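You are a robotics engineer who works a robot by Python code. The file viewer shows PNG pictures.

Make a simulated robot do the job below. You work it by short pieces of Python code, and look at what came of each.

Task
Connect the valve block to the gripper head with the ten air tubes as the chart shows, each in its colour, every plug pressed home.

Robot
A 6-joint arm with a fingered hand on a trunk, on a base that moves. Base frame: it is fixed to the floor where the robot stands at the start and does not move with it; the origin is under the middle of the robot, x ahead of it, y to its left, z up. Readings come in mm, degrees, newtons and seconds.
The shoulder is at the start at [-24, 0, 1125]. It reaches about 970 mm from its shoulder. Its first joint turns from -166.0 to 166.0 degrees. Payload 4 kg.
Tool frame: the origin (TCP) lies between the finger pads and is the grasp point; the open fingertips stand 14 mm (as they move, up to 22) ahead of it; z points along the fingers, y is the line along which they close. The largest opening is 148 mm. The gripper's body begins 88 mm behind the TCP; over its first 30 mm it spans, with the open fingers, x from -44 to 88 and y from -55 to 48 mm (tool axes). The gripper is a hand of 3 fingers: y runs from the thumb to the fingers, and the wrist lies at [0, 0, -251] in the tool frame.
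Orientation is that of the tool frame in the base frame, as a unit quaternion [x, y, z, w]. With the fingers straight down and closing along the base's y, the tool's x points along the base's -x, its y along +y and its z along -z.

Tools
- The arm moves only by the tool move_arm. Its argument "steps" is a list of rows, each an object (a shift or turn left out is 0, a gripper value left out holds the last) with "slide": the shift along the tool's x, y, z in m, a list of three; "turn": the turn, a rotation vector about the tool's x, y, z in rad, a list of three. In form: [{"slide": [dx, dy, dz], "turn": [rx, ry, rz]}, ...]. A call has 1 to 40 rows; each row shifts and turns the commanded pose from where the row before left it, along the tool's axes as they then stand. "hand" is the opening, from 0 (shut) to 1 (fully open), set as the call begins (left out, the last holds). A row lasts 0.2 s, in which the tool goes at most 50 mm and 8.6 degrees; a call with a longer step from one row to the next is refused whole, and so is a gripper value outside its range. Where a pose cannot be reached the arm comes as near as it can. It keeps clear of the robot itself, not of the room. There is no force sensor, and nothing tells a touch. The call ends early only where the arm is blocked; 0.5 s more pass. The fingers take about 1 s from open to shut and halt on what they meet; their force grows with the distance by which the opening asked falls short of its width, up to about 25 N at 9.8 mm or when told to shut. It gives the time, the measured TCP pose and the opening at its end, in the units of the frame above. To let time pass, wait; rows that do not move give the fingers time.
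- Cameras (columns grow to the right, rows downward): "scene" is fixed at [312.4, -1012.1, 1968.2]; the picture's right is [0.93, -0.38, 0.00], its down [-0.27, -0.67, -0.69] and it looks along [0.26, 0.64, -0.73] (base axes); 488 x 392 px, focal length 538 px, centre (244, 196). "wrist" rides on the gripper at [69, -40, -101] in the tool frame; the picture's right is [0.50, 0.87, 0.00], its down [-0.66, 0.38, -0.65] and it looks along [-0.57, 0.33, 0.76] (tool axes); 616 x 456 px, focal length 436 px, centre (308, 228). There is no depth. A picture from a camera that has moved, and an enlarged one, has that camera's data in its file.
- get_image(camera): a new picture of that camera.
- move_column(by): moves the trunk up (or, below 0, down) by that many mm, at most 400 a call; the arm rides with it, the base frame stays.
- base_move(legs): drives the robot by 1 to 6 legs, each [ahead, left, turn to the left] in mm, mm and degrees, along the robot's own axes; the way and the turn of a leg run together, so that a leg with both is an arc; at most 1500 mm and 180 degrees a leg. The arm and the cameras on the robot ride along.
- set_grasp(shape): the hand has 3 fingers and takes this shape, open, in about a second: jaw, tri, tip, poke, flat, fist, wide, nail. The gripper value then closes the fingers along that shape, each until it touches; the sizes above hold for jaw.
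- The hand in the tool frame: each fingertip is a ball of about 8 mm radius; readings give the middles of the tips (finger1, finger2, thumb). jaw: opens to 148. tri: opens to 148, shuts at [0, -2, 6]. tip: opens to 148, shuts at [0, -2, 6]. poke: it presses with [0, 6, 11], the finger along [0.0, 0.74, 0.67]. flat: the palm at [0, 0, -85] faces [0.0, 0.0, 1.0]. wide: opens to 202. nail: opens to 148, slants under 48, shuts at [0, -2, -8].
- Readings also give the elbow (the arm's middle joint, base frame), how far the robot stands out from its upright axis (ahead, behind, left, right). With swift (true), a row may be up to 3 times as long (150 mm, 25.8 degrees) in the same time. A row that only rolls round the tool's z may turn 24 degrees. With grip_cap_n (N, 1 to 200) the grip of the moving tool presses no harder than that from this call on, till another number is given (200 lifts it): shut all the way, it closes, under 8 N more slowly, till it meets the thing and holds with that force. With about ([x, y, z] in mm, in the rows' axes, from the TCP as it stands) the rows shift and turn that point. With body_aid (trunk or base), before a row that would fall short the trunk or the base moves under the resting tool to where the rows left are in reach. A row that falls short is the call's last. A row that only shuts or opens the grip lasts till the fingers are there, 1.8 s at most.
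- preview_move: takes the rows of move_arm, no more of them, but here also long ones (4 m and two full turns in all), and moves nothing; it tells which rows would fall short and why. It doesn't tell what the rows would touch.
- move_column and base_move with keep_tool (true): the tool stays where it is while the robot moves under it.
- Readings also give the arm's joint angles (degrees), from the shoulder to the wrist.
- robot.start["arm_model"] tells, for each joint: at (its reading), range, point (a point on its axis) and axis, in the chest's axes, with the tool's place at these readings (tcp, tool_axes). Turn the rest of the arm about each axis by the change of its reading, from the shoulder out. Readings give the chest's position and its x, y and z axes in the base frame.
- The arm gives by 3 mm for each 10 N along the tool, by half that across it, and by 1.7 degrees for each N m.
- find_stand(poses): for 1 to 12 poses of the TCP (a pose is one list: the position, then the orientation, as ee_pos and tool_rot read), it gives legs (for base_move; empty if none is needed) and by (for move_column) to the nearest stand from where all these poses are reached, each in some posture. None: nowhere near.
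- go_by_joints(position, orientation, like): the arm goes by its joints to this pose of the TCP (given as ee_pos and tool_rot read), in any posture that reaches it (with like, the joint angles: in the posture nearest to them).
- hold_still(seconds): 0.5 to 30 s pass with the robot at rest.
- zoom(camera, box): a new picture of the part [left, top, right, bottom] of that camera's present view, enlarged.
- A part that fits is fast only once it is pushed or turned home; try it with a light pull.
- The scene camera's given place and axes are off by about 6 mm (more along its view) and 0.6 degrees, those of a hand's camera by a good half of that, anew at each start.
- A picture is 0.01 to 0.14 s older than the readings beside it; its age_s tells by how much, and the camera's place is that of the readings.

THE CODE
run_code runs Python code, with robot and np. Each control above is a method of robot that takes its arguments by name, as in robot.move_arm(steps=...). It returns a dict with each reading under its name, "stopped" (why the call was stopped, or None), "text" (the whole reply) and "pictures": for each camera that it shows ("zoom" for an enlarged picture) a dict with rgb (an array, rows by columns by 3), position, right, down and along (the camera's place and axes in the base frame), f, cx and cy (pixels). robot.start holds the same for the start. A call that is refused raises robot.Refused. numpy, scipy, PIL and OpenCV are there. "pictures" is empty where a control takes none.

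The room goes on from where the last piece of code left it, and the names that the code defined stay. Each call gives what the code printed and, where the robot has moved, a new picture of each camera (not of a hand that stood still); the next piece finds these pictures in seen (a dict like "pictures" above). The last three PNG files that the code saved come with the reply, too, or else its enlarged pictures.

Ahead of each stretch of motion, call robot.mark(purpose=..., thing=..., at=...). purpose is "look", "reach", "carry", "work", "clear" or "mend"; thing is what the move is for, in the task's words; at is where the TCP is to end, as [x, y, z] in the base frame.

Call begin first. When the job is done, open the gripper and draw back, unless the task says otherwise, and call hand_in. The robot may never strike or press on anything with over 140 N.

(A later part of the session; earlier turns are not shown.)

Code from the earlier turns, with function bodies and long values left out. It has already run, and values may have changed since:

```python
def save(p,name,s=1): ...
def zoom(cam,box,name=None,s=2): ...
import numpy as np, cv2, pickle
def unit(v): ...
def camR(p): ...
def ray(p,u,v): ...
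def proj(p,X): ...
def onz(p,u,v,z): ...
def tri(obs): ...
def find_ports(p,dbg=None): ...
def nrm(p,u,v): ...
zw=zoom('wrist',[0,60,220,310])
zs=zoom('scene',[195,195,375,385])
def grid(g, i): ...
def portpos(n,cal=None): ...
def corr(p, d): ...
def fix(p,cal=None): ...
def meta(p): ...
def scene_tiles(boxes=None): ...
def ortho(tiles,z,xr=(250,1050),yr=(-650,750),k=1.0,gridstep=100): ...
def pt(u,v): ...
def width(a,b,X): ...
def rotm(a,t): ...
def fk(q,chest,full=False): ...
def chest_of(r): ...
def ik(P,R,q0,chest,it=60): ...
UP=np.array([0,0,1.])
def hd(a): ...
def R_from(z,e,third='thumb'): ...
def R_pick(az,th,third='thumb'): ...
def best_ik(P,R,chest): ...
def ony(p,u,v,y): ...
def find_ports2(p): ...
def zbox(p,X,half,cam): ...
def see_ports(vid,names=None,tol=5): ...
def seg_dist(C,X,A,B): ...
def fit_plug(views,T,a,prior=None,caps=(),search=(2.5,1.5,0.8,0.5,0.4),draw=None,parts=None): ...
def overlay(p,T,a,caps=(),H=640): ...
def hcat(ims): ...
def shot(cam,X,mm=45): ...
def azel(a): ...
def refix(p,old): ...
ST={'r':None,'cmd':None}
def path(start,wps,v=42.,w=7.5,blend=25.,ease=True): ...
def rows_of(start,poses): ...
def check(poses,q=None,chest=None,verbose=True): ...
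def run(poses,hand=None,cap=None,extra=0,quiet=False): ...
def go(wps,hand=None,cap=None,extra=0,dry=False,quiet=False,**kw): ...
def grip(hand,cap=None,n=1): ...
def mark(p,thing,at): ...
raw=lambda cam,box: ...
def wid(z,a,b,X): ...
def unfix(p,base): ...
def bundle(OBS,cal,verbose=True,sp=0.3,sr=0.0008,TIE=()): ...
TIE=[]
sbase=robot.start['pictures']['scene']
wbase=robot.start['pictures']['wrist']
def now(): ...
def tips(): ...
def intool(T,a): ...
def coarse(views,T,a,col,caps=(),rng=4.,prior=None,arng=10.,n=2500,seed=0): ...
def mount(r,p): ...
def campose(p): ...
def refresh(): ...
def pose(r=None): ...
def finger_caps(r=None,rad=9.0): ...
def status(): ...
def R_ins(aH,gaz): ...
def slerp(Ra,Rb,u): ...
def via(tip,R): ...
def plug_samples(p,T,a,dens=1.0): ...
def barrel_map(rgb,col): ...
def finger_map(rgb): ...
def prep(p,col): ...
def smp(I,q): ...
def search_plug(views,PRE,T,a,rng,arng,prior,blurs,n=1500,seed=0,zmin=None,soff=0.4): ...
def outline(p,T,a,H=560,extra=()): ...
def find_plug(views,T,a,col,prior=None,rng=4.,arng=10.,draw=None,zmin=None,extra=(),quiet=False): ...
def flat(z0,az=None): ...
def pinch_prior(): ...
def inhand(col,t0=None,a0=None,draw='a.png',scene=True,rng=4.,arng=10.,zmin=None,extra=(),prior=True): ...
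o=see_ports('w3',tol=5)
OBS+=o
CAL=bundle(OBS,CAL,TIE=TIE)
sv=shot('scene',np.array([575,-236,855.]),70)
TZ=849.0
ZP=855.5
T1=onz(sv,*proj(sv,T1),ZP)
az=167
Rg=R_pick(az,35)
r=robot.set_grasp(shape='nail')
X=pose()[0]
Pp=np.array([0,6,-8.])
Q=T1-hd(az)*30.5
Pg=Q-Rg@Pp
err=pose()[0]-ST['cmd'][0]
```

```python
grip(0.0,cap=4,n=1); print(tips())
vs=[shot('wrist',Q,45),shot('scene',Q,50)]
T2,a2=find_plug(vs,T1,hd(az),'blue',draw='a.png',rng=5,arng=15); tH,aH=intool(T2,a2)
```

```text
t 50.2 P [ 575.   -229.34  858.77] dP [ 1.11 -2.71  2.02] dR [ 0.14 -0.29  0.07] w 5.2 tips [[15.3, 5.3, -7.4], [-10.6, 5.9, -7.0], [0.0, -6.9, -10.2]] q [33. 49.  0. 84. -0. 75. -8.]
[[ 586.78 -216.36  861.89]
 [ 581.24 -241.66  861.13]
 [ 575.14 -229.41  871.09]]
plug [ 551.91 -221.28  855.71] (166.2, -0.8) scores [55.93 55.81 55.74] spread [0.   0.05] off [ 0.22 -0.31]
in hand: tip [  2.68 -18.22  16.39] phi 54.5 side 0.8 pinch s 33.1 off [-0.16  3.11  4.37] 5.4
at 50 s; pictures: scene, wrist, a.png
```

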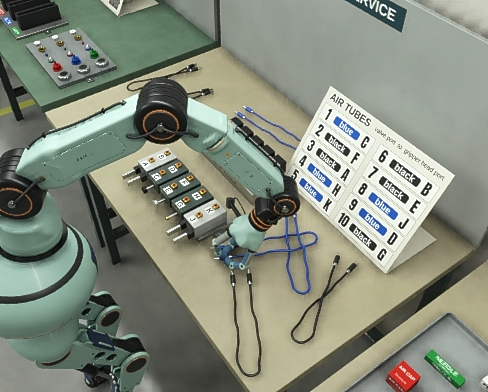

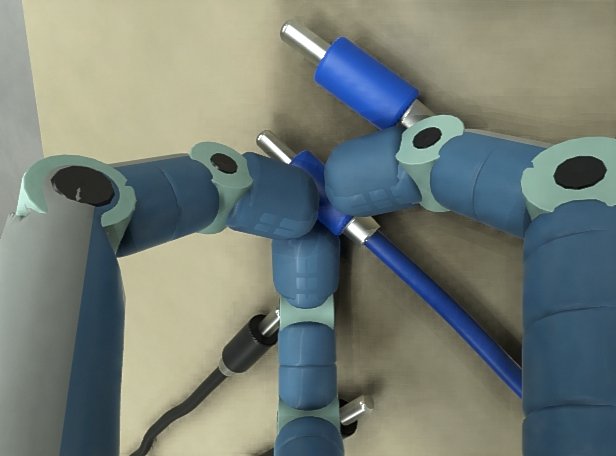

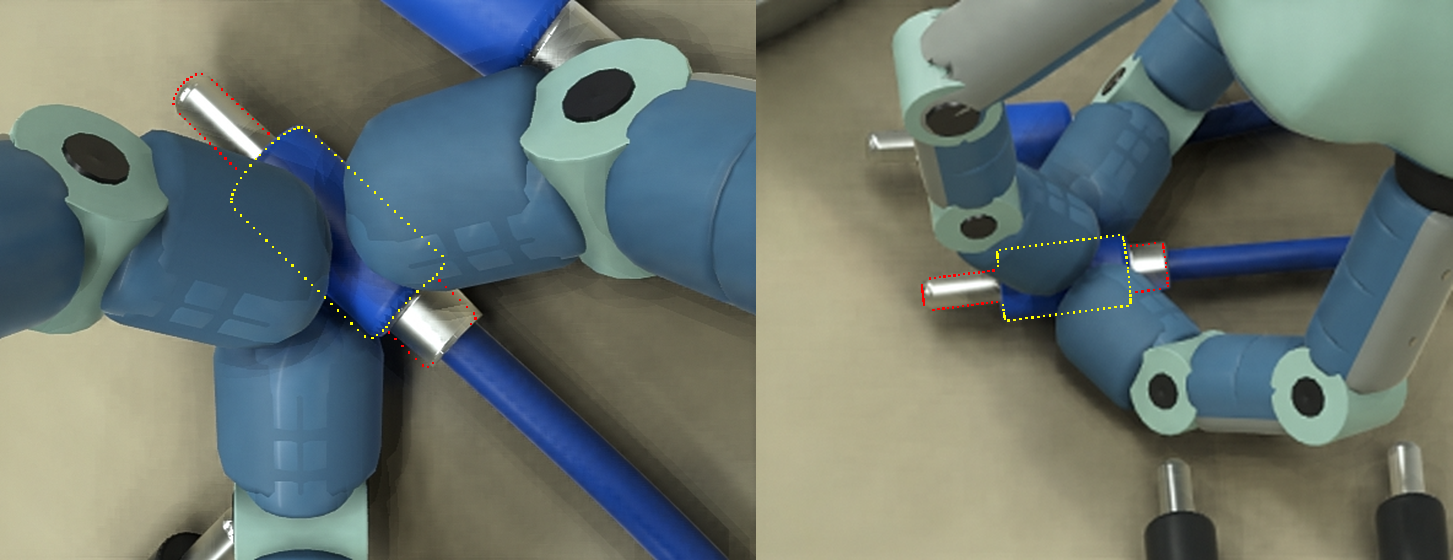

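```python
Pc,Rc=ST['cmd']
grip(0.19,cap=200,n=1)
az=166.2; Rg=R_pick(az,58); Q=T2-hd(az)*31; Q[2]=ZP
go([(Pc+[0,0,25],Rc,20),(Q+[10,-8,90],slerp(Rc,Rg,.6))])
r=robot.set_grasp(shape='jaw'); ST['r']=r
Pp=np.array([0,5.2,6.2]); Q[2]=858.6; Pg=Q-Rg@Pp
go([(Pg+[0,0,16]-err*.7,Rg,18)],hand=0.19)
vs=[shot('wrist',Q,45),shot('scene',Q,50)]
T1,a1=find_plug(vs,T2,a2,'blue',draw='a.png'); intool(T1,a1);
```

```text
t 51.5 P [ 573.17 -229.75  859.86] dP [-0.72 -3.12  3.11] dR [ 0.27 -0.25  0.29] w 27.0 tips [[18.5, 8.2, -10.3], [-19.4, 10.9, -8.2], [0.4, -22.1, -7.6]] q [33. 49.  0. 84. -0. 75. -8.]
rows 5 ik err 0.01 end [ 33.  54.   0.  65.  -2. 103.  -8.] min [33. 48.  0. 65. -2. 75. -8.] max [ 33.  54.   0.  84.  -0. 103.  -7.] step 11.0
t 53.7 P [ 588.98 -238.85  945.32] dP [-3.03 -2.17 -0.18] dR [-0.27  0.03  0.15] w 28.1 tips [[18.9, 10.3, -7.4], [-19.4, 10.9, -8.2], [0.4, -22.1, -7.6]] q [ 33.  53.   0.  67.  -2. 102.  -8.]
rows 6 ik err 0.06 end [ 32.  66.   0.  57.  -2. 108.  -7.] min [ 32.  53.   0.  57.  -2. 102.  -8.] max [ 33.  66.   0.  67.  -2. 108.  -7.] step 3.0
t 56.2 P [ 582.63 -230.71  882.24] dP [-0.98 -2.99  1.19] dR [ 0.26 -0.06  0.29] w 58.7 tips [[27.1, 15.6, 5.8], [-26.2, 15.8, 5.9], [-0.1, -43.5, 5.5]] q [ 32.  66.   0.  57.  -2. 108.  -7.]
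plug [ 556.87 -224.5   855.76] (165.8, -0.2) scores [87.36 87.19 87.11] spread [0.01 0.06] off [ 0.29 -0.39]
in hand: tip [-0.11  8.42 36.5 ] phi 31.8 side 0.7 pinch s 29.9 off [-0.9   8.47  5.26] 10.0
at 57 s; pictures: scene, wrist, a.png
```

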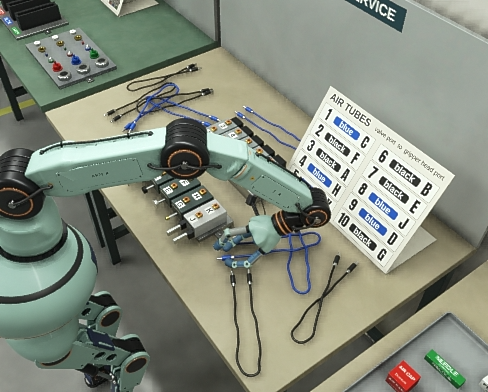

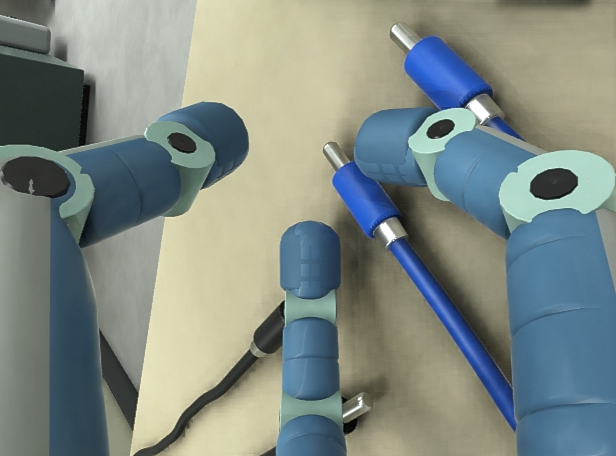

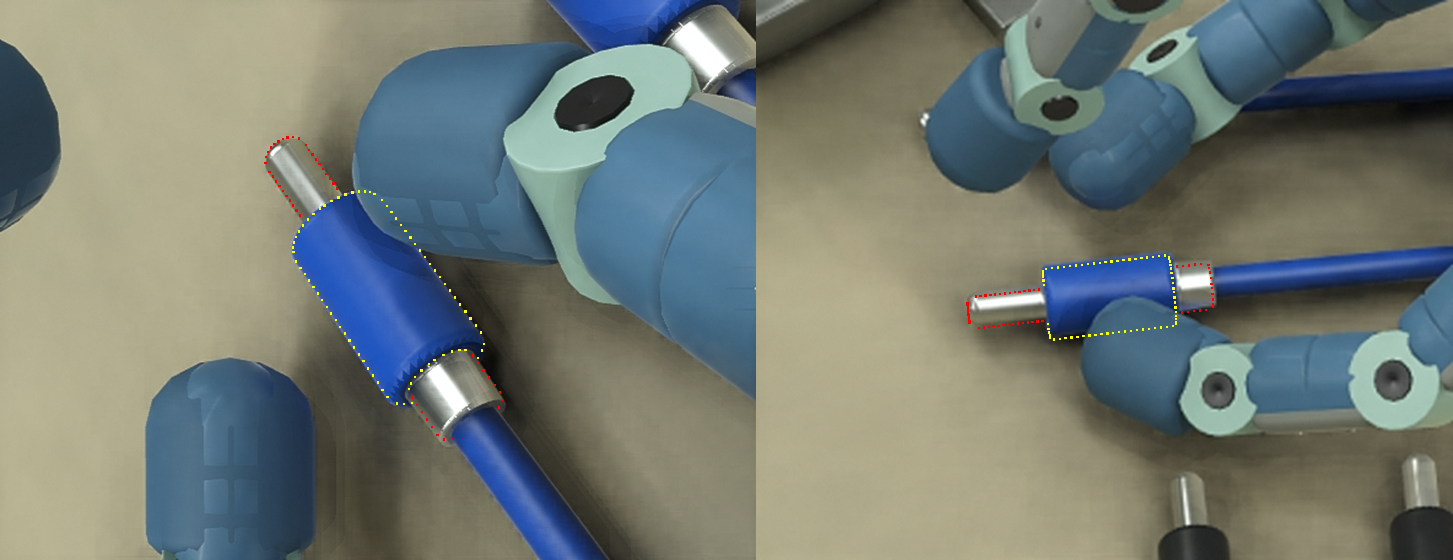

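```python
def sync():
    refresh(); ST['cmd']=pose()
sync()
az=azel(a1)[0]; Q=T1-a1*31; Q[2]=858.3; Rg=R_pick(az,58); Pg=Q-Rg@Pp; print(Pg,ST['cmd'][0])
go([(Pg+[0,0,-0.8],Rg,6)]); print(tips())
grip(0.055,cap=5,n=1); print(tips())
vs=[shot('wrist',Q,45),shot('scene',Q,50)]
T2,a2=find_plug(vs,T1,a1,'blue',draw='a.png'); tH,aH=intool(T2,a2)
```

```text
[ 589.36 -232.7   866.  ] [ 582.64 -230.72  882.34]
rows 5 ik err 0.06 end [ 32.  69.   0.  53.  -2. 109.  -6.] min [ 32.  66.   0.  53.  -2. 108.  -7.] max [ 32.  69.   0.  57.  -2. 109.  -6.] step 1.0
t 58.1 P [ 590.07 -231.22  865.48] dP [0.71 1.49 0.29] dR [-0.28 -0.02  0.03] w 27.9 tips [[17.8, 6.4, 4.7], [-17.9, 7.0, 5.8], [-0.4, -22.2, 6.6]] q [ 32.  69.   0.  53.  -2. 109.  -6.]
[[ 593.85 -213.85  857.48]
 [ 584.52 -248.32  856.56]
 [ 573.13 -227.28  880.79]]
t 59.3 P [ 590.07 -232.    863.6 ] dP [ 0.71  0.7  -1.59] dR [-0.44 -0.03 -0.22] w 12.4 tips [[12.6, 4.4, 4.9], [-12.8, 4.1, 4.9], [-0.2, -8.7, 4.4]] q [ 32.  69.   0.  53.  -2. 109.  -6.]
[[ 591.44 -219.39  857.18]
 [ 584.96 -243.95  857.62]
 [ 581.93 -230.08  868.63]]
plug [ 557.81 -224.56  855.93] (167.5, -0.4) scores [54.45 54.37 54.36] spread [0.06 0.07] off [-0.49 -0.26]
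in hand: tip [ -0.77 -11.1   32.11] phi 31.7 side -1.9 pinch s 31.2 off [0.37 1.04 0.66] 1.3
at 59 s; pictures: scene, wrist, a.png
```

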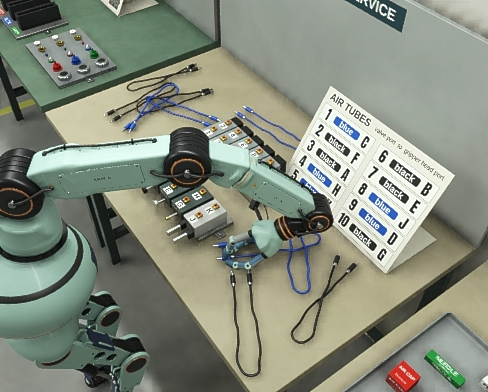

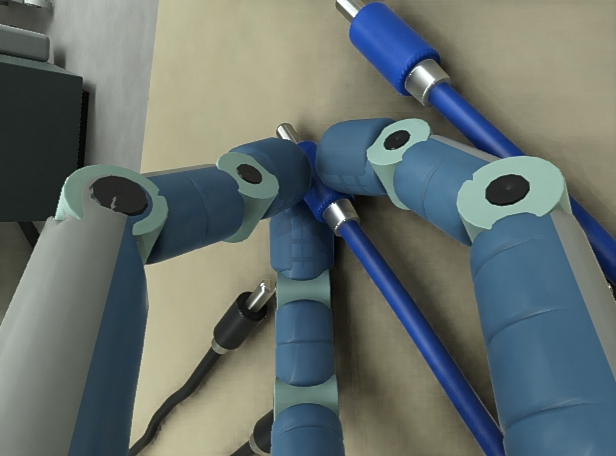

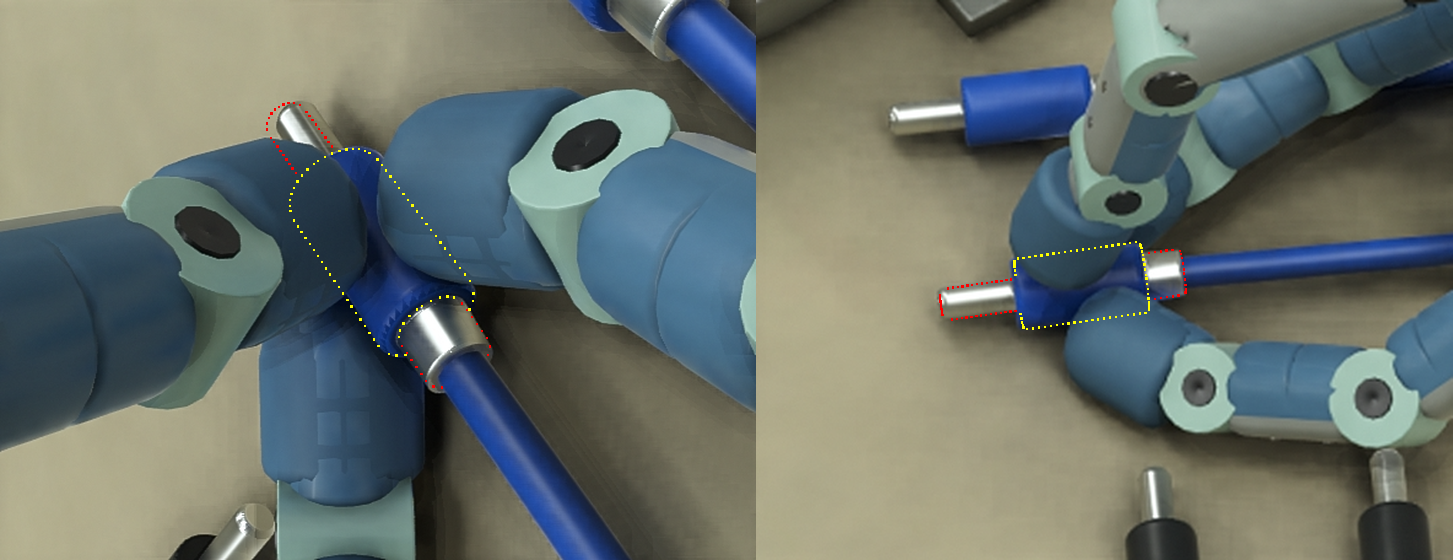

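```python
Pc,Rc=ST['cmd']
mark('carry','blue air tube',portpos('K')+[0,0,25])
go([(Pc+[0,0,28],Rc,8)])
tH,aH,vs=inhand('blue')
```

```text
rows 5 ik err 0.05 end [ 32.  66.   0.  55.  -2. 110.  -7.] min [ 32.  66.   0.  53.  -2. 109.  -7.] max [ 32.  69.   0.  55.  -2. 110.  -6.] step 1.0
t 60.6 P [ 589.56 -232.16  891.04] dP [ 0.21  0.55 -2.16] dR [-0.26  0.18 -0.21] w 11.5 tips [[12.6, 4.4, 4.9], [-11.6, 5.0, 4.8], [-0.2, -7.7, 4.2]] q [ 32.  66.   0.  55.  -2. 110.  -6.]
plug [ 557.76 -223.93  882.15] (165.8, -1.0) scores [50.83 50.79 50.77] spread [0.05 0.02] off [-0.5  -0.55]
in hand: tip [ 0.11 -9.81 32.59] phi 30.9 side -0.2 pinch s 31.3 off [-0.29  1.52  0.91] 1.8
at 62 s; pictures: scene, wrist, a.png
```

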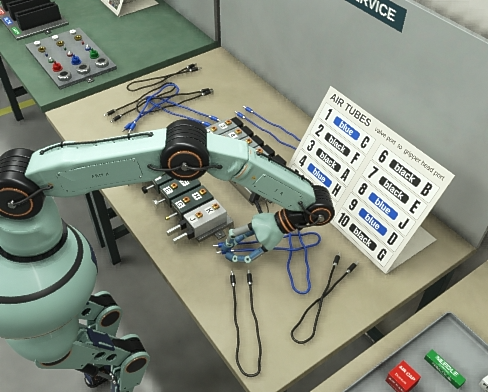

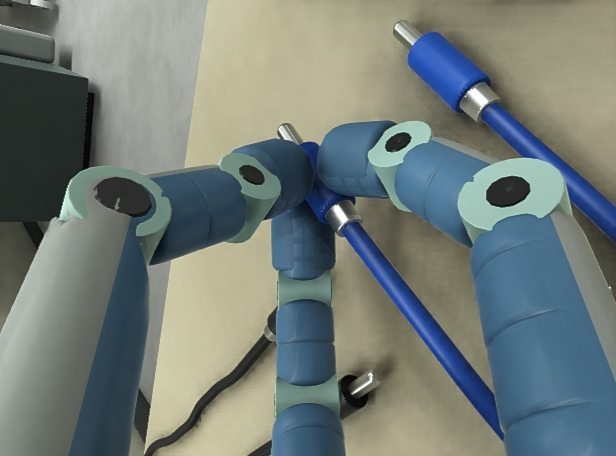

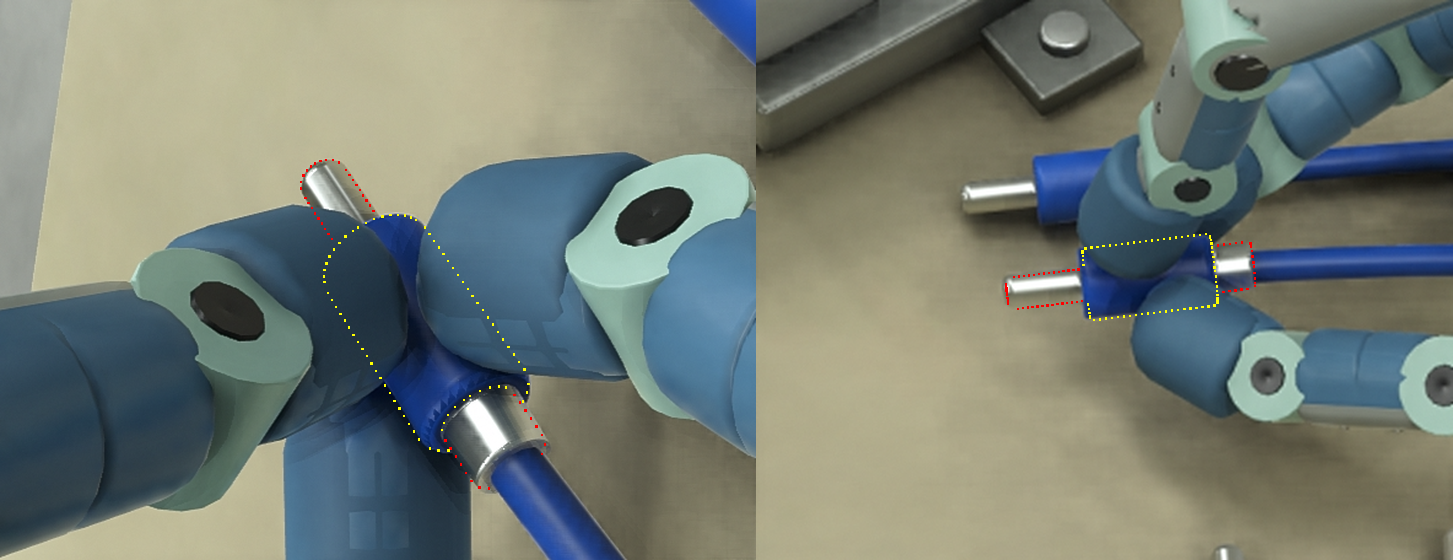

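```python
K=portpos('K'); sync(); P,R=pose(); Ri=R_ins(aH,-70)
go([via([578,-205,915],slerp(R,Ri,.4))+(12,)],w=4)
tH2,aH2,vs=inhand('blue',rng=5,arng=15)
```

```text
rows 12 ik err 0.04 end [32. 37.  0. 90.  1. 72. 19.] min [32. 37.  0. 55. -2. 72. -6.] max [ 33.  66.   0.  90.   1. 110.  19.] step 4.0
t 64.9 P [ 598.14 -213.25  940.86] dP [-0.35  0.56  0.15] dR [-0.37 -0.28  0.03] w 8.1 tips [[9.5, 6.0, 6.7], [-9.9, 6.1, 5.8], [0.4, -12.1, 6.3]] q [31. 36.  0. 90.  1. 72. 20.]
plug [ 580.95 -207.3   911.67] (150.4, -37.5) scores [10.27 10.19 10.18] spread [0.09 0.05] off [0.32 0.06]
in hand: tip [ 0.48 -4.71 34.06] phi 29.5 side 1.7 pinch s 29.5 off [-0.19  3.78  2.15] 4.4
at 65 s; pictures: scene, wrist, a.png
```

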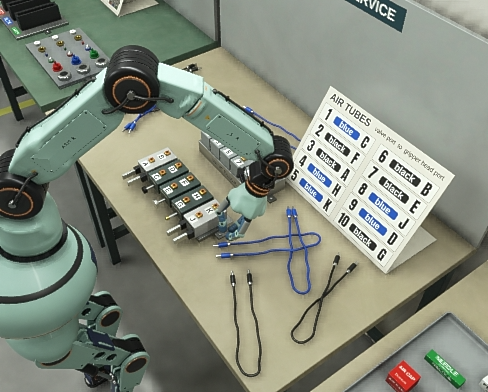

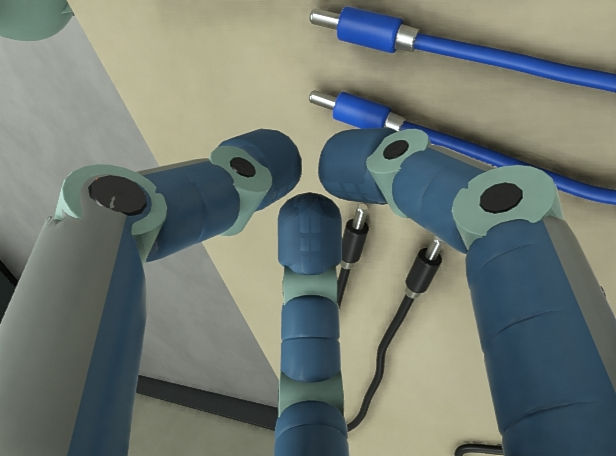

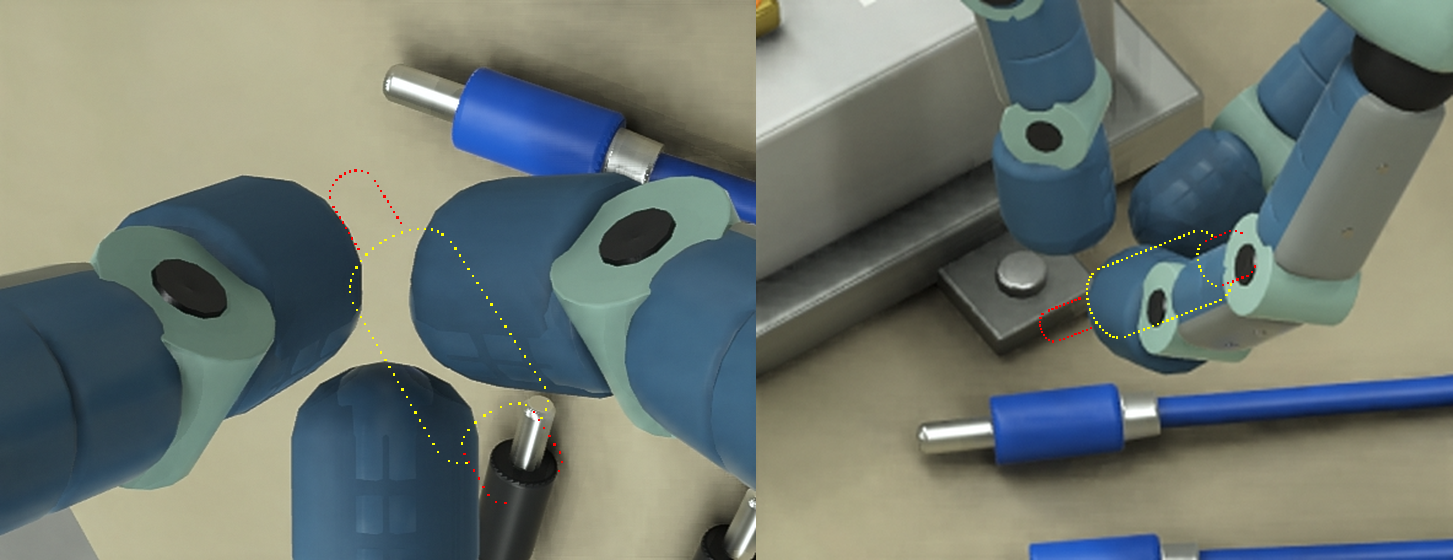

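```python
def tube_heights(views,pts,col='blue',zr=(849,885),w=7):
    # for each ground-plan point along the tube: the height and side shift at which both views show the tube's middle
    maps=[cv2.GaussianBlur(cv2.morphologyEx(barrel_map(v['rgb'],col),cv2.MORPH_CLOSE,np.ones((5,5),np.uint8)),(0,0),2.0*v['f']/np.linalg.norm(v['position']-np.r_[pts[0],855])) for v in views]
    out=[]
    for i in range(len(pts)):
        t=unit(np.r_[pts[min(i+1,len(pts)-1)]-pts[max(i-1,0)],0]); n=np.cross(UP,t)
        ss,zz=np.meshgrid(np.arange(-w,w,.2),np.arange(zr[0],zr[1],.2)); X=np.r_[pts[i],0]+ss[...,None]*n+zz[...,None]*UP
        sc=np.prod([smp(m,proj(v,X)-.5) for v,m in zip(views,maps)],0); j=np.unravel_index(np.argmax(sc),sc.shape); out.append(np.r_[X[j],sc[j]])
    return np.array(out)
zw0=fix(unfix(zw,wbase)|{'rgb':zw['rgb']}); zs0=fix(unfix(zs,sbase)|{'rgb':zs['rgb']})
def dens(pl,step=12):
    pl=np.array(pl,float); d=np.r_[0,np.cumsum(np.linalg.norm(np.diff(pl,axis=0),axis=1))]; t=np.arange(0,d[-1],step); return np.c_[np.interp(t,d,pl[:,0]),np.interp(t,d,pl[:,1])]
print(tube_heights([zw0,zs0],dens([(608,-243),(680,-260),(705,-259),(745,-272),(770,-274),(810,-269)])))
print(tube_heights([zw0,zs0],dens([(602,-196),(680,-212),(710,-211),(745,-220),(810,-225)])))
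T1s=scene_tiles(); ortho(T1s,853,xr=(480,920),yr=(-570,-100),k=2.0,gridstep=50).save('a.png')
```

```text
[[ 607.49 -245.14  860.2     0.17]
 [ 619.54 -246.34  854.      0.33]
 [ 631.08 -249.68  854.4     0.35]
 [ 642.62 -253.02  854.8     0.45]
 [ 654.03 -256.95  856.      0.37]
 [ 665.75 -259.51  855.4     0.36]
 [ 677.72 -262.52  857.2     0.34]
 [ 690.08 -263.6   858.6     0.45]
 [ 701.62 -263.3   856.8     0.41]
 [ 712.54 -265.44  858.      0.35]
 [ 724.04 -268.34  858.      0.41]
 [ 735.09 -273.61  861.      0.6 ]
 [ 748.23 -270.46  850.6     0.78]
 [ 759.56 -278.38  857.      0.58]
 [ 772.   -277.77  856.2     0.59]
 [ 784.13 -275.26  857.4     0.94]
 [ 795.74 -271.39  853.4     0.68]
 [ 807.64 -269.9   854.2     0.54]]
[[ 602.88 -191.69  849.      0.07]
 [ 614.   -197.24  852.4     0.38]
 [ 625.75 -199.65  851.8     0.35]
 [ 637.47 -202.25  851.2     0.41]
 [ 649.14 -205.06  851.      0.33]
 [ 660.82 -207.86  850.8     0.36]
 [ 672.53 -210.47  852.4     0.33]
 [ 684.37 -211.85  852.4     0.38]
 [ 696.37 -211.45  852.6     0.48]
 [ 708.4  -210.66  852.2     0.49]
 [ 720.4  -212.02  852.      0.33]
 [ 731.9  -215.6   851.      0.36]
 [ 743.38 -218.97  851.6     0.38]
 [ 754.71 -226.16  860.8     0.71]
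 [ 767.32 -219.51  851.4     0.73]
 [ 779.09 -223.02  852.      0.38]
 [ 790.79 -227.33  855.8     0.86]
 [ 802.97 -225.46  850.      0.66]]
at 65 s; pictures: a.png
```

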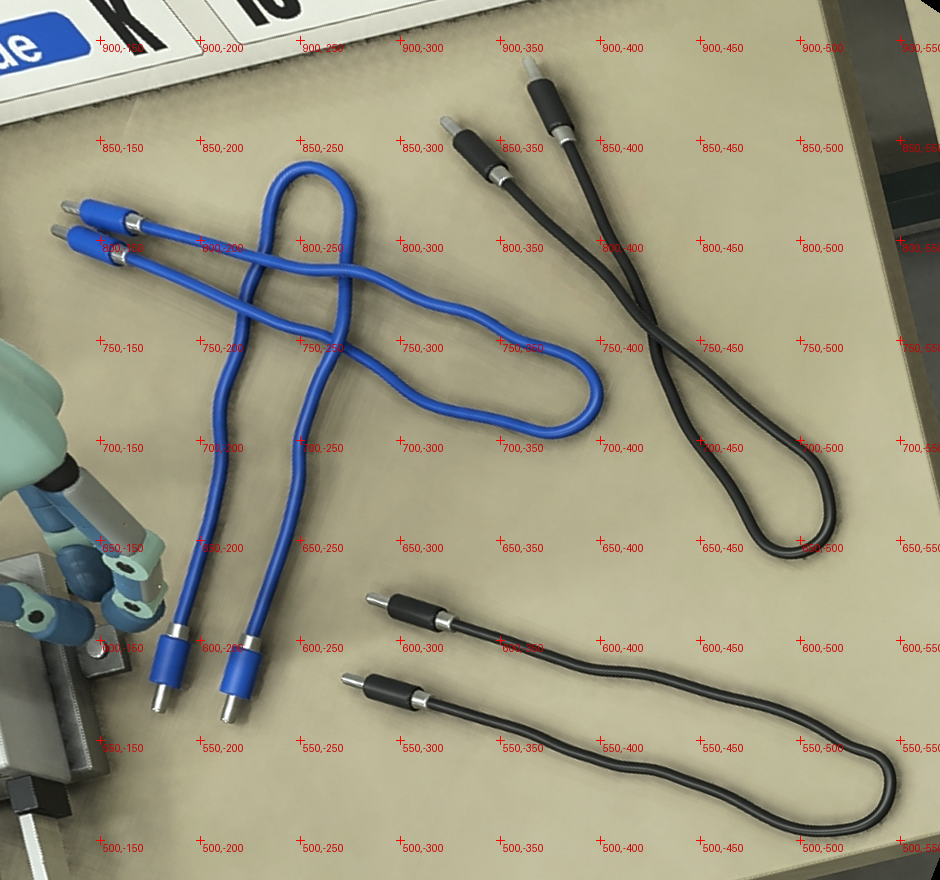

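```python
lib13=r'''
AZT={'thumb':270.,'f1':30.,'f2':150.}
def R_flat(az,th=0.,tipaz=0.):
    """fingers down, the tool's direction tipaz along the plug; th: tilted back towards the tube"""
    h=hd(az); t=np.radians(th); z=np.sin(t)*h-np.cos(t)*UP; e=np.cos(t)*h+np.sin(t)*UP; et=hd(tipaz); zt=np.array([0,0,1.])
    return np.array([z,e,np.cross(z,e)]).T@np.array([zt,et,np.cross(zt,et)])
'''
open('lib13.py','w').write(lib13); exec(lib13)
vs=[shot('wrist',np.array([582,-220,855.]),50),shot('scene',np.array([582,-220,855.]),60)]
T1,a1=find_plug(vs,np.array([559,-214,ZP]),hd(168),'blue',prior=flat(ZP),draw='a.png',rng=5)
az=azel(a1)[0]; Rg=R_flat(az); Q=T1-a1*28
Pg=Q-Rg@np.array([0,-5.0,0]); Pg[2]=TZ+15.3; print(Pg)
sync(); go([(Pg+[0,0,25],Rg),(Pg+[0,0,12],Rg,8)],dry=True);
```

```text
plug [ 558.77 -216.68  855.6 ] (162.9, -0.4) scores [65.09 64.72 63.98] spread [0.07 0.05] off [-0.83 -1.05]
[ 587.   -220.14  864.3 ]
rows 19 ik err 0.06 end [  34.   29.    0.  116.    9.   29. -101.] min [  29.   27.    0.   90.   -5.   29. -101.] max [ 34.  36.   0. 116.   9.  72.  20.] step 10.0
every row is in reach
fingertips at the last pose, as now bent (base frame): [[580.0, -209.0, 871.0], [599.0, -215.0, 871.0], [585.0, -229.0, 871.0]]
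at 65 s; pictures: scene, wrist, a.png
```

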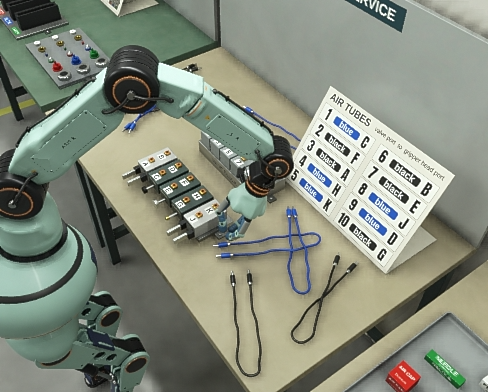

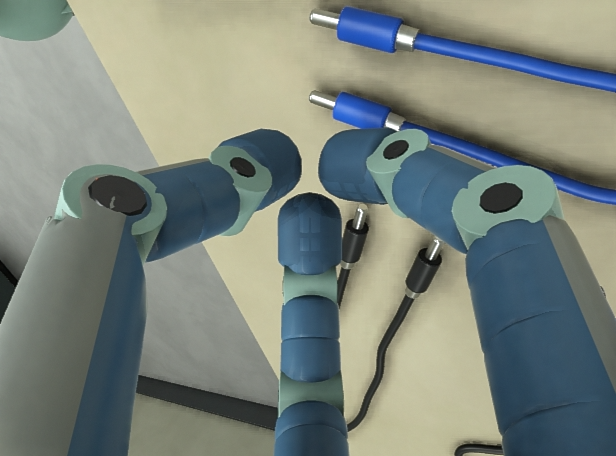

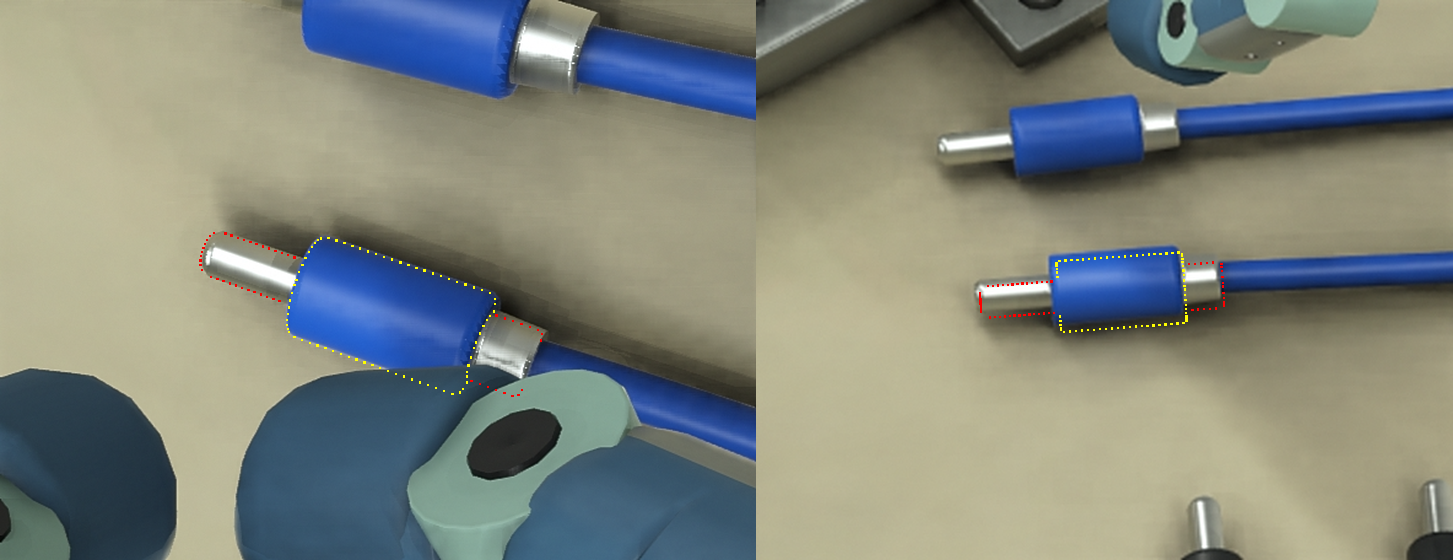

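```python
T1,a1=find_plug([vs[1]],T1,a1,'blue',prior=flat(ZP),rng=2)
az=azel(a1)[0]; TA=300.; Rg=R_flat(az,0,TA); Q=T1-a1*28
Pg=Q-Rg@(hd(TA+90)*6.5); Pg[2]=TZ+15.3; print(Pg)
mark('mend','blue air tube',Pg)
go([(Pg+[0,0,35],Rg),(Pg+[0,0,15],Rg,12)],hand=0.2,cap=200)
vs=[shot('wrist',Q,45),shot('scene',Q,50)]
T2,a2=find_plug(vs,T1,a1,'blue',draw='a.png'); P,R=pose(); print(R.T@(T2-a2*28-P),R.T@a2)
```

```text
plug [ 558.26 -215.43  856.07] (164.3, 1.5) scores [46.18 46.17 46.17] spread [0.03 0.  ] off [-0.  0.]
[ 583.45 -229.24  864.3 ]
rows 11 ik err 0.02 end [ 35.  29.   0. 116.   9.  30. -44.] min [ 31.  26.   0.  90.  -1.  30. -44.] max [ 36.  36.   0. 116.   9.  72.  20.] step 10.0
t 67.4 P [ 583.45 -228.55  880.  ] dP [0.   0.69 0.7 ] dR [ 0.44 -0.04 -0.18] w 29.9 tips [[19.9, 11.2, 5.5], [-19.7, 11.3, 5.7], [0.3, -22.6, 6.1]] q [ 36.  28.   0. 116.  10.  30. -44.]
plug [ 558.99 -214.76  855.29] (164.1, 0.2) scores [49.18 48.82 48.25] spread [0.13 0.13] off [-0.38  0.43]
[ 5.15  3.82 24.83] [ 0.5  -0.87 -0.  ]
at 67 s; pictures: scene, wrist, a.png
```

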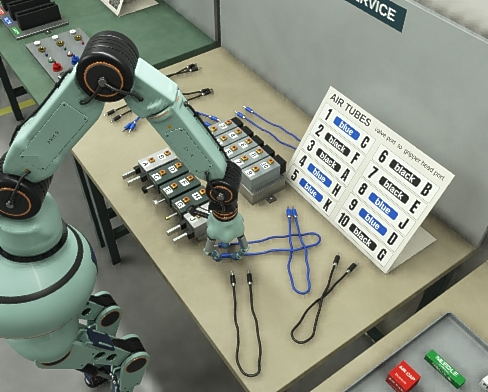

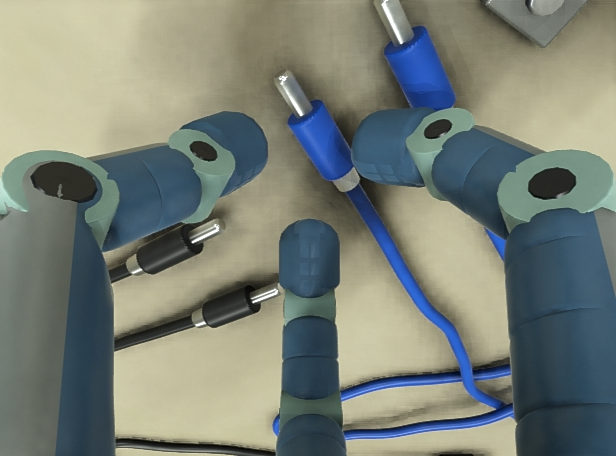

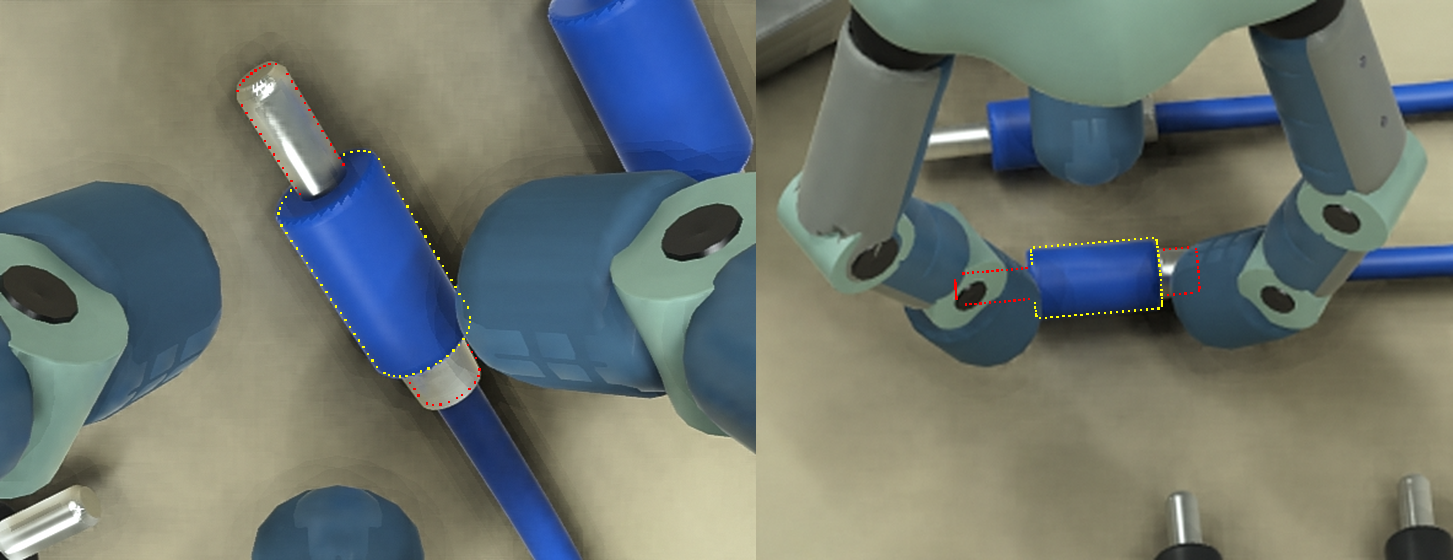

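```python
go([(Pg,Rg,7)]); print(tips())
grip(0.0,cap=4,n=1); print(tips())
def look(col,T,a,draw='a.png',rng=4,arng=10,**kw):
    X=T-a*22; vs=[shot('wrist',X,45),shot('scene',X,55)]
    T,a=find_plug(vs,T,a,col,draw=draw,rng=rng,arng=arng,**kw); P,R=pose(); t,b=R.T@(T-P),R.T@a
    print('tool: tip',t,'dir',b,'phi',np.degrees(np.arccos(b[2])).round(1),'az',np.degrees(np.arctan2(b[1],b[0])).round(1))
    for nm,f in zip(('f1','f2','th'),np.array(ST['r']['fingertips'])):
        s_=(t-f)@b; off=f-(t-b*s_); print('  ',nm,'s',s_.round(1),'off',off,np.linalg.norm(off).round(1))
    return T,a,t,b
T2,a2,tH,aH=look('blue',T2,a2)
```

```text
rows 4 ik err 0.04 end [ 35.  30.   0. 116.   9.  28. -44.] min [ 35.  28.   0. 116.   9.  28. -44.] max [ 36.  30.   0. 116.  10.  30. -44.] step 1.0
t 68.5 P [ 586.13 -230.22  865.54] dP [ 2.68 -0.98  1.24] dR [ 0.26  0.01 -0.23] w 29.9 tips [[19.9, 11.2, 5.5], [-19.7, 11.3, 5.7], [0.3, -22.6, 6.1]] q [ 36.  30.   0. 115.  10.  29. -45.]
[[ 592.16 -208.17  860.14]
 [ 601.88 -246.56  859.76]
 [ 564.14 -235.4   859.41]]
t 69.6 P [ 585.99 -230.13  865.87] dP [ 2.54 -0.89  1.57] dR [ 0.25 -0.02 -0.22] w 13.0 tips [[16.7, 9.0, 5.6], [-11.1, 6.1, 6.4], [0.5, -15.0, 6.3]] q [ 36.  30.   0. 115.  10.  29. -45.]
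[[ 590.66 -211.72  860.35]
 [ 594.61 -239.39  859.44]
 [ 571.32 -233.27  859.56]]
plug [ 559.   -214.89  854.33] (160.4, -3.7) scores [46.33 46.31 46.28] spread [0.03 0.05] off [-0.42  0.37]
tool: tip [ 21.31 -22.48  11.6 ] dir [ 0.55 -0.83  0.07] phi 86.3 az -56.3
   f1 s 29.1 off [11.48  7.33 -4.1 ] 14.2
   f2 s 42.0 off [-9.17 -6.3  -2.46] 11.4
   th s 18.1 off [-10.81  -7.52  -4.12] 13.8
at 70 s; pictures: scene, wrist, a.png
```

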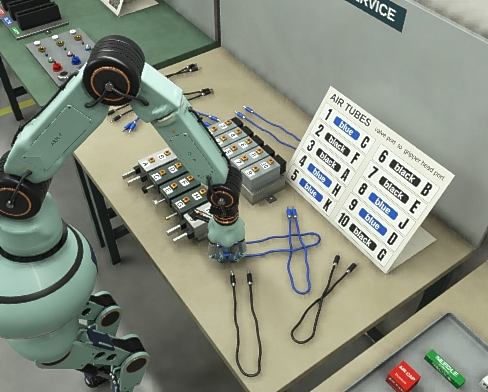

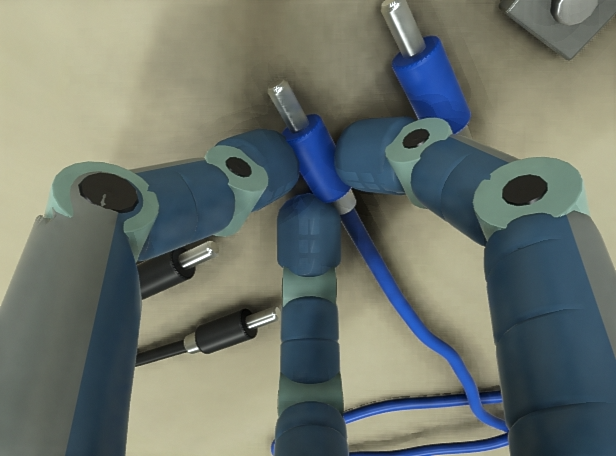

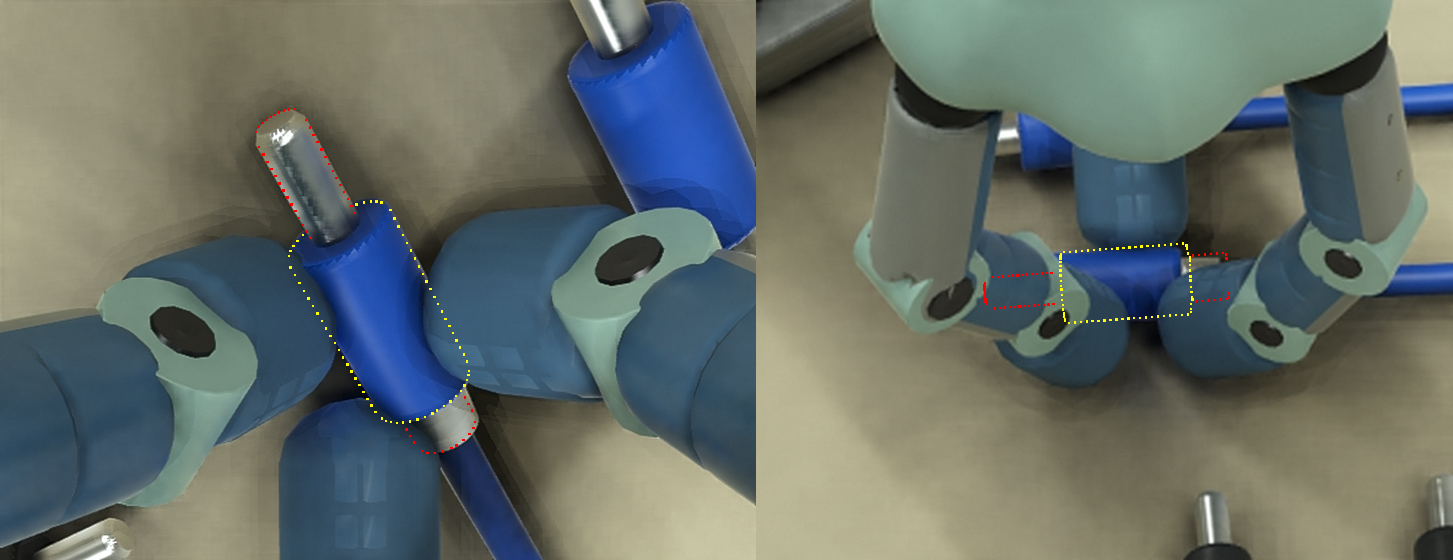

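```python
sync(); P0_,R0_=pose(); f2=np.array(ST['r']['fingertips'][1]); piv=f2+unit([f2[0],f2[1],0])*3+[0,0,-1]; C=P0_+R0_@piv+[0,0,-0.7]
az=164.3
def rock(th): 
    R=R_flat(az,th,TA); return (C+hd(az)*np.radians(th)*-3-R@piv,R)
mark('work','blue air tube',rock(60)[0])
go([rock(t) for t in (10,20,30,40)],w=5); print(tips())
P,R=pose()
T3,a3,tH3,aH3=look('blue',P+R@(tH+[0,0,4]),R@unit(aH+[0,0,.2]),rng=6,arng=20)
```

```text
rows 10 ik err 0.0 end [ 33.  54.   0.  74.   1.  86. -36.] min [ 33.  30.   0.  74.   1.  29. -45.] max [ 36.  54.   0. 115.  10.  86. -36.] step 7.0
t 72.4 P [ 590.81 -231.02  870.37] dP [-3.51  1.48 -2.11] dR [-0.03 -0.12  0.15] w 12.1 tips [[11.3, 6.3, 4.0], [-7.6, 3.9, 4.2], [-0.4, -7.8, 4.2]] q [ 33.  54.   0.  74.   1.  85. -36.]
[[ 591.66 -217.83  867.43]
 [ 592.28 -236.24  862.55]
 [ 582.23 -233.04  871.35]]
plug [ 553.05 -215.52  855.26] (164.0, -1.3) scores [39.42 39.21 39.11] spread [0.27 0.1 ] off [ 0.18 -0.28]
tool: tip [ 14.87 -16.14  37.59] dir [ 0.38 -0.65  0.66] phi 48.8 az -59.4
   f1 s 38.0 off [10.99 -2.2  -8.55] 14.1
   f2 s 43.6 off [-5.79 -8.2  -4.7 ] 11.1
   th s 33.2 off [ -2.55 -13.2  -11.51] 17.7
at 76 s; pictures: scene, wrist, a.png
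```

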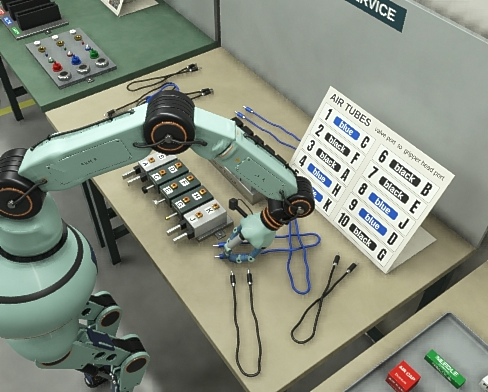

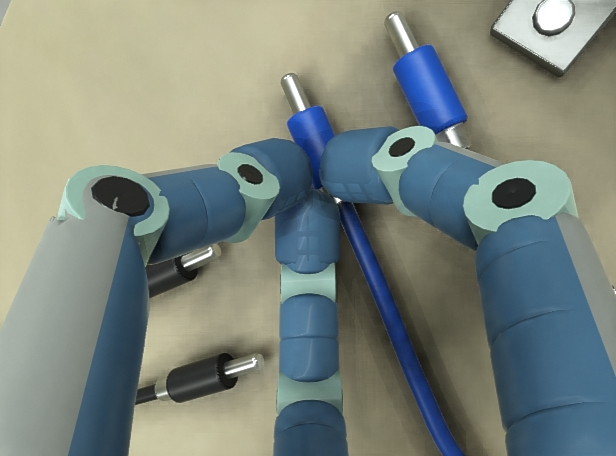

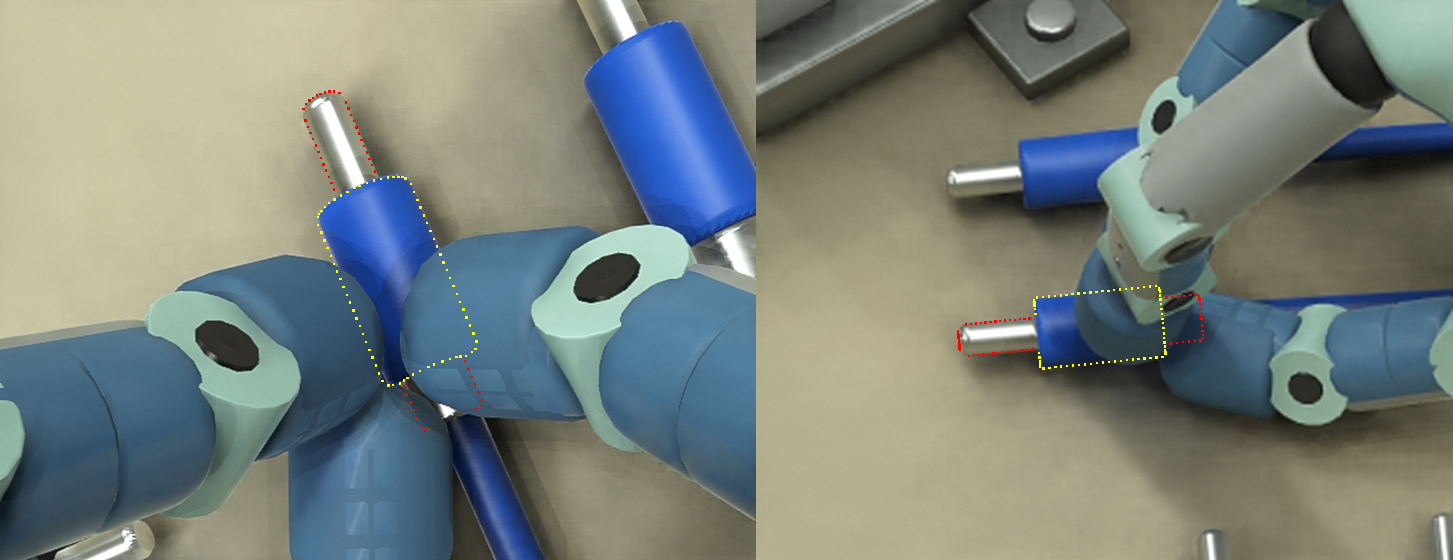

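```python
sync(); Pc,Rc=ST['cmd']
T1,a1=T3,unit([a3[0],a3[1],0]); az=azel(a1)[0]; TA=0.; Rg=R_flat(az,0,TA); Q=T1-a1*26.5
Pg=Q-Rg@np.array([0,-5.0,0]); Pg[2]=TZ+2
mark('mend','blue air tube',Pg)
go([(Pc+[0,0,12],Rc,10),(Pg+[0,0,45],Rg)],hand=0.2,cap=200)
r=robot.set_grasp(shape='nail'); ST['r']=r
grip(0.2,n=1)
go([(Pg+[0,0,12],Rg,15)])
T2,a2,tH,aH=look('blue',T1,a1)
```

```text
rows 13 ik err 0.01 end [  34.   26.    0.  117.    8.   31. -102.] min [  31.   26.    0.   74.   -3.   31. -102.] max [ 34.  54.   0. 117.   8.  85. -36.] step 9.0
t 81.4 P [ 581.55 -217.06  897.16] dP [1.65 0.95 1.16] dR [-0.1   0.08  0.12] w 30.1 tips [[19.8, 11.6, 6.3], [-18.9, 11.3, 6.7], [0.1, -23.2, 6.0]] q [  34.   25.    0.  117.    8.   32. -101.]
t 85.0 P [ 581.68 -217.05  897.09] dP [1.77 0.97 1.09] dR [-0.1   0.13  0.05] w 29.9 tips [[20.0, 11.3, -8.0], [-19.0, 11.0, -8.1], [0.5, -23.4, -8.4]] q [  34.   26.    0.  117.    8.   32. -101.]
rows 4 ik err 0.03 end [  34.   30.    0.  117.    9.   27. -103.] min [  34.   26.    0.  117.    8.   27. -103.] max [  34.   30.    0.  117.    9.   32. -101.] step 2.0
t 86.4 P [ 582.56 -216.95  865.53] dP [2.66 1.07 2.53] dR [-0.06  0.03  0.01] w 29.3 tips [[20.0, 11.3, -8.0], [-18.5, 12.1, -8.2], [0.5, -23.4, -8.4]] q [  34.   30.    0.  117.    9.   28. -102.]
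plug [ 555.58 -215.08  854.06] (163.8, -4.0) scores [59.06 46.35 46.3 ] spread [0.32 0.45] off [-0.63  0.51]
tool: tip [26.45 -5.63 11.49] dir [1.   0.   0.07] phi 86.0 az 0.2
   f1 s 7.7 off [  1.27  16.96 -18.94] 25.5
   f2 s 46.2 off [  1.09  17.9  -16.43] 24.3
   th s 27.4 off [  1.34 -17.67 -17.96] 25.2
at 86 s; pictures: scene, wrist, a.png
```

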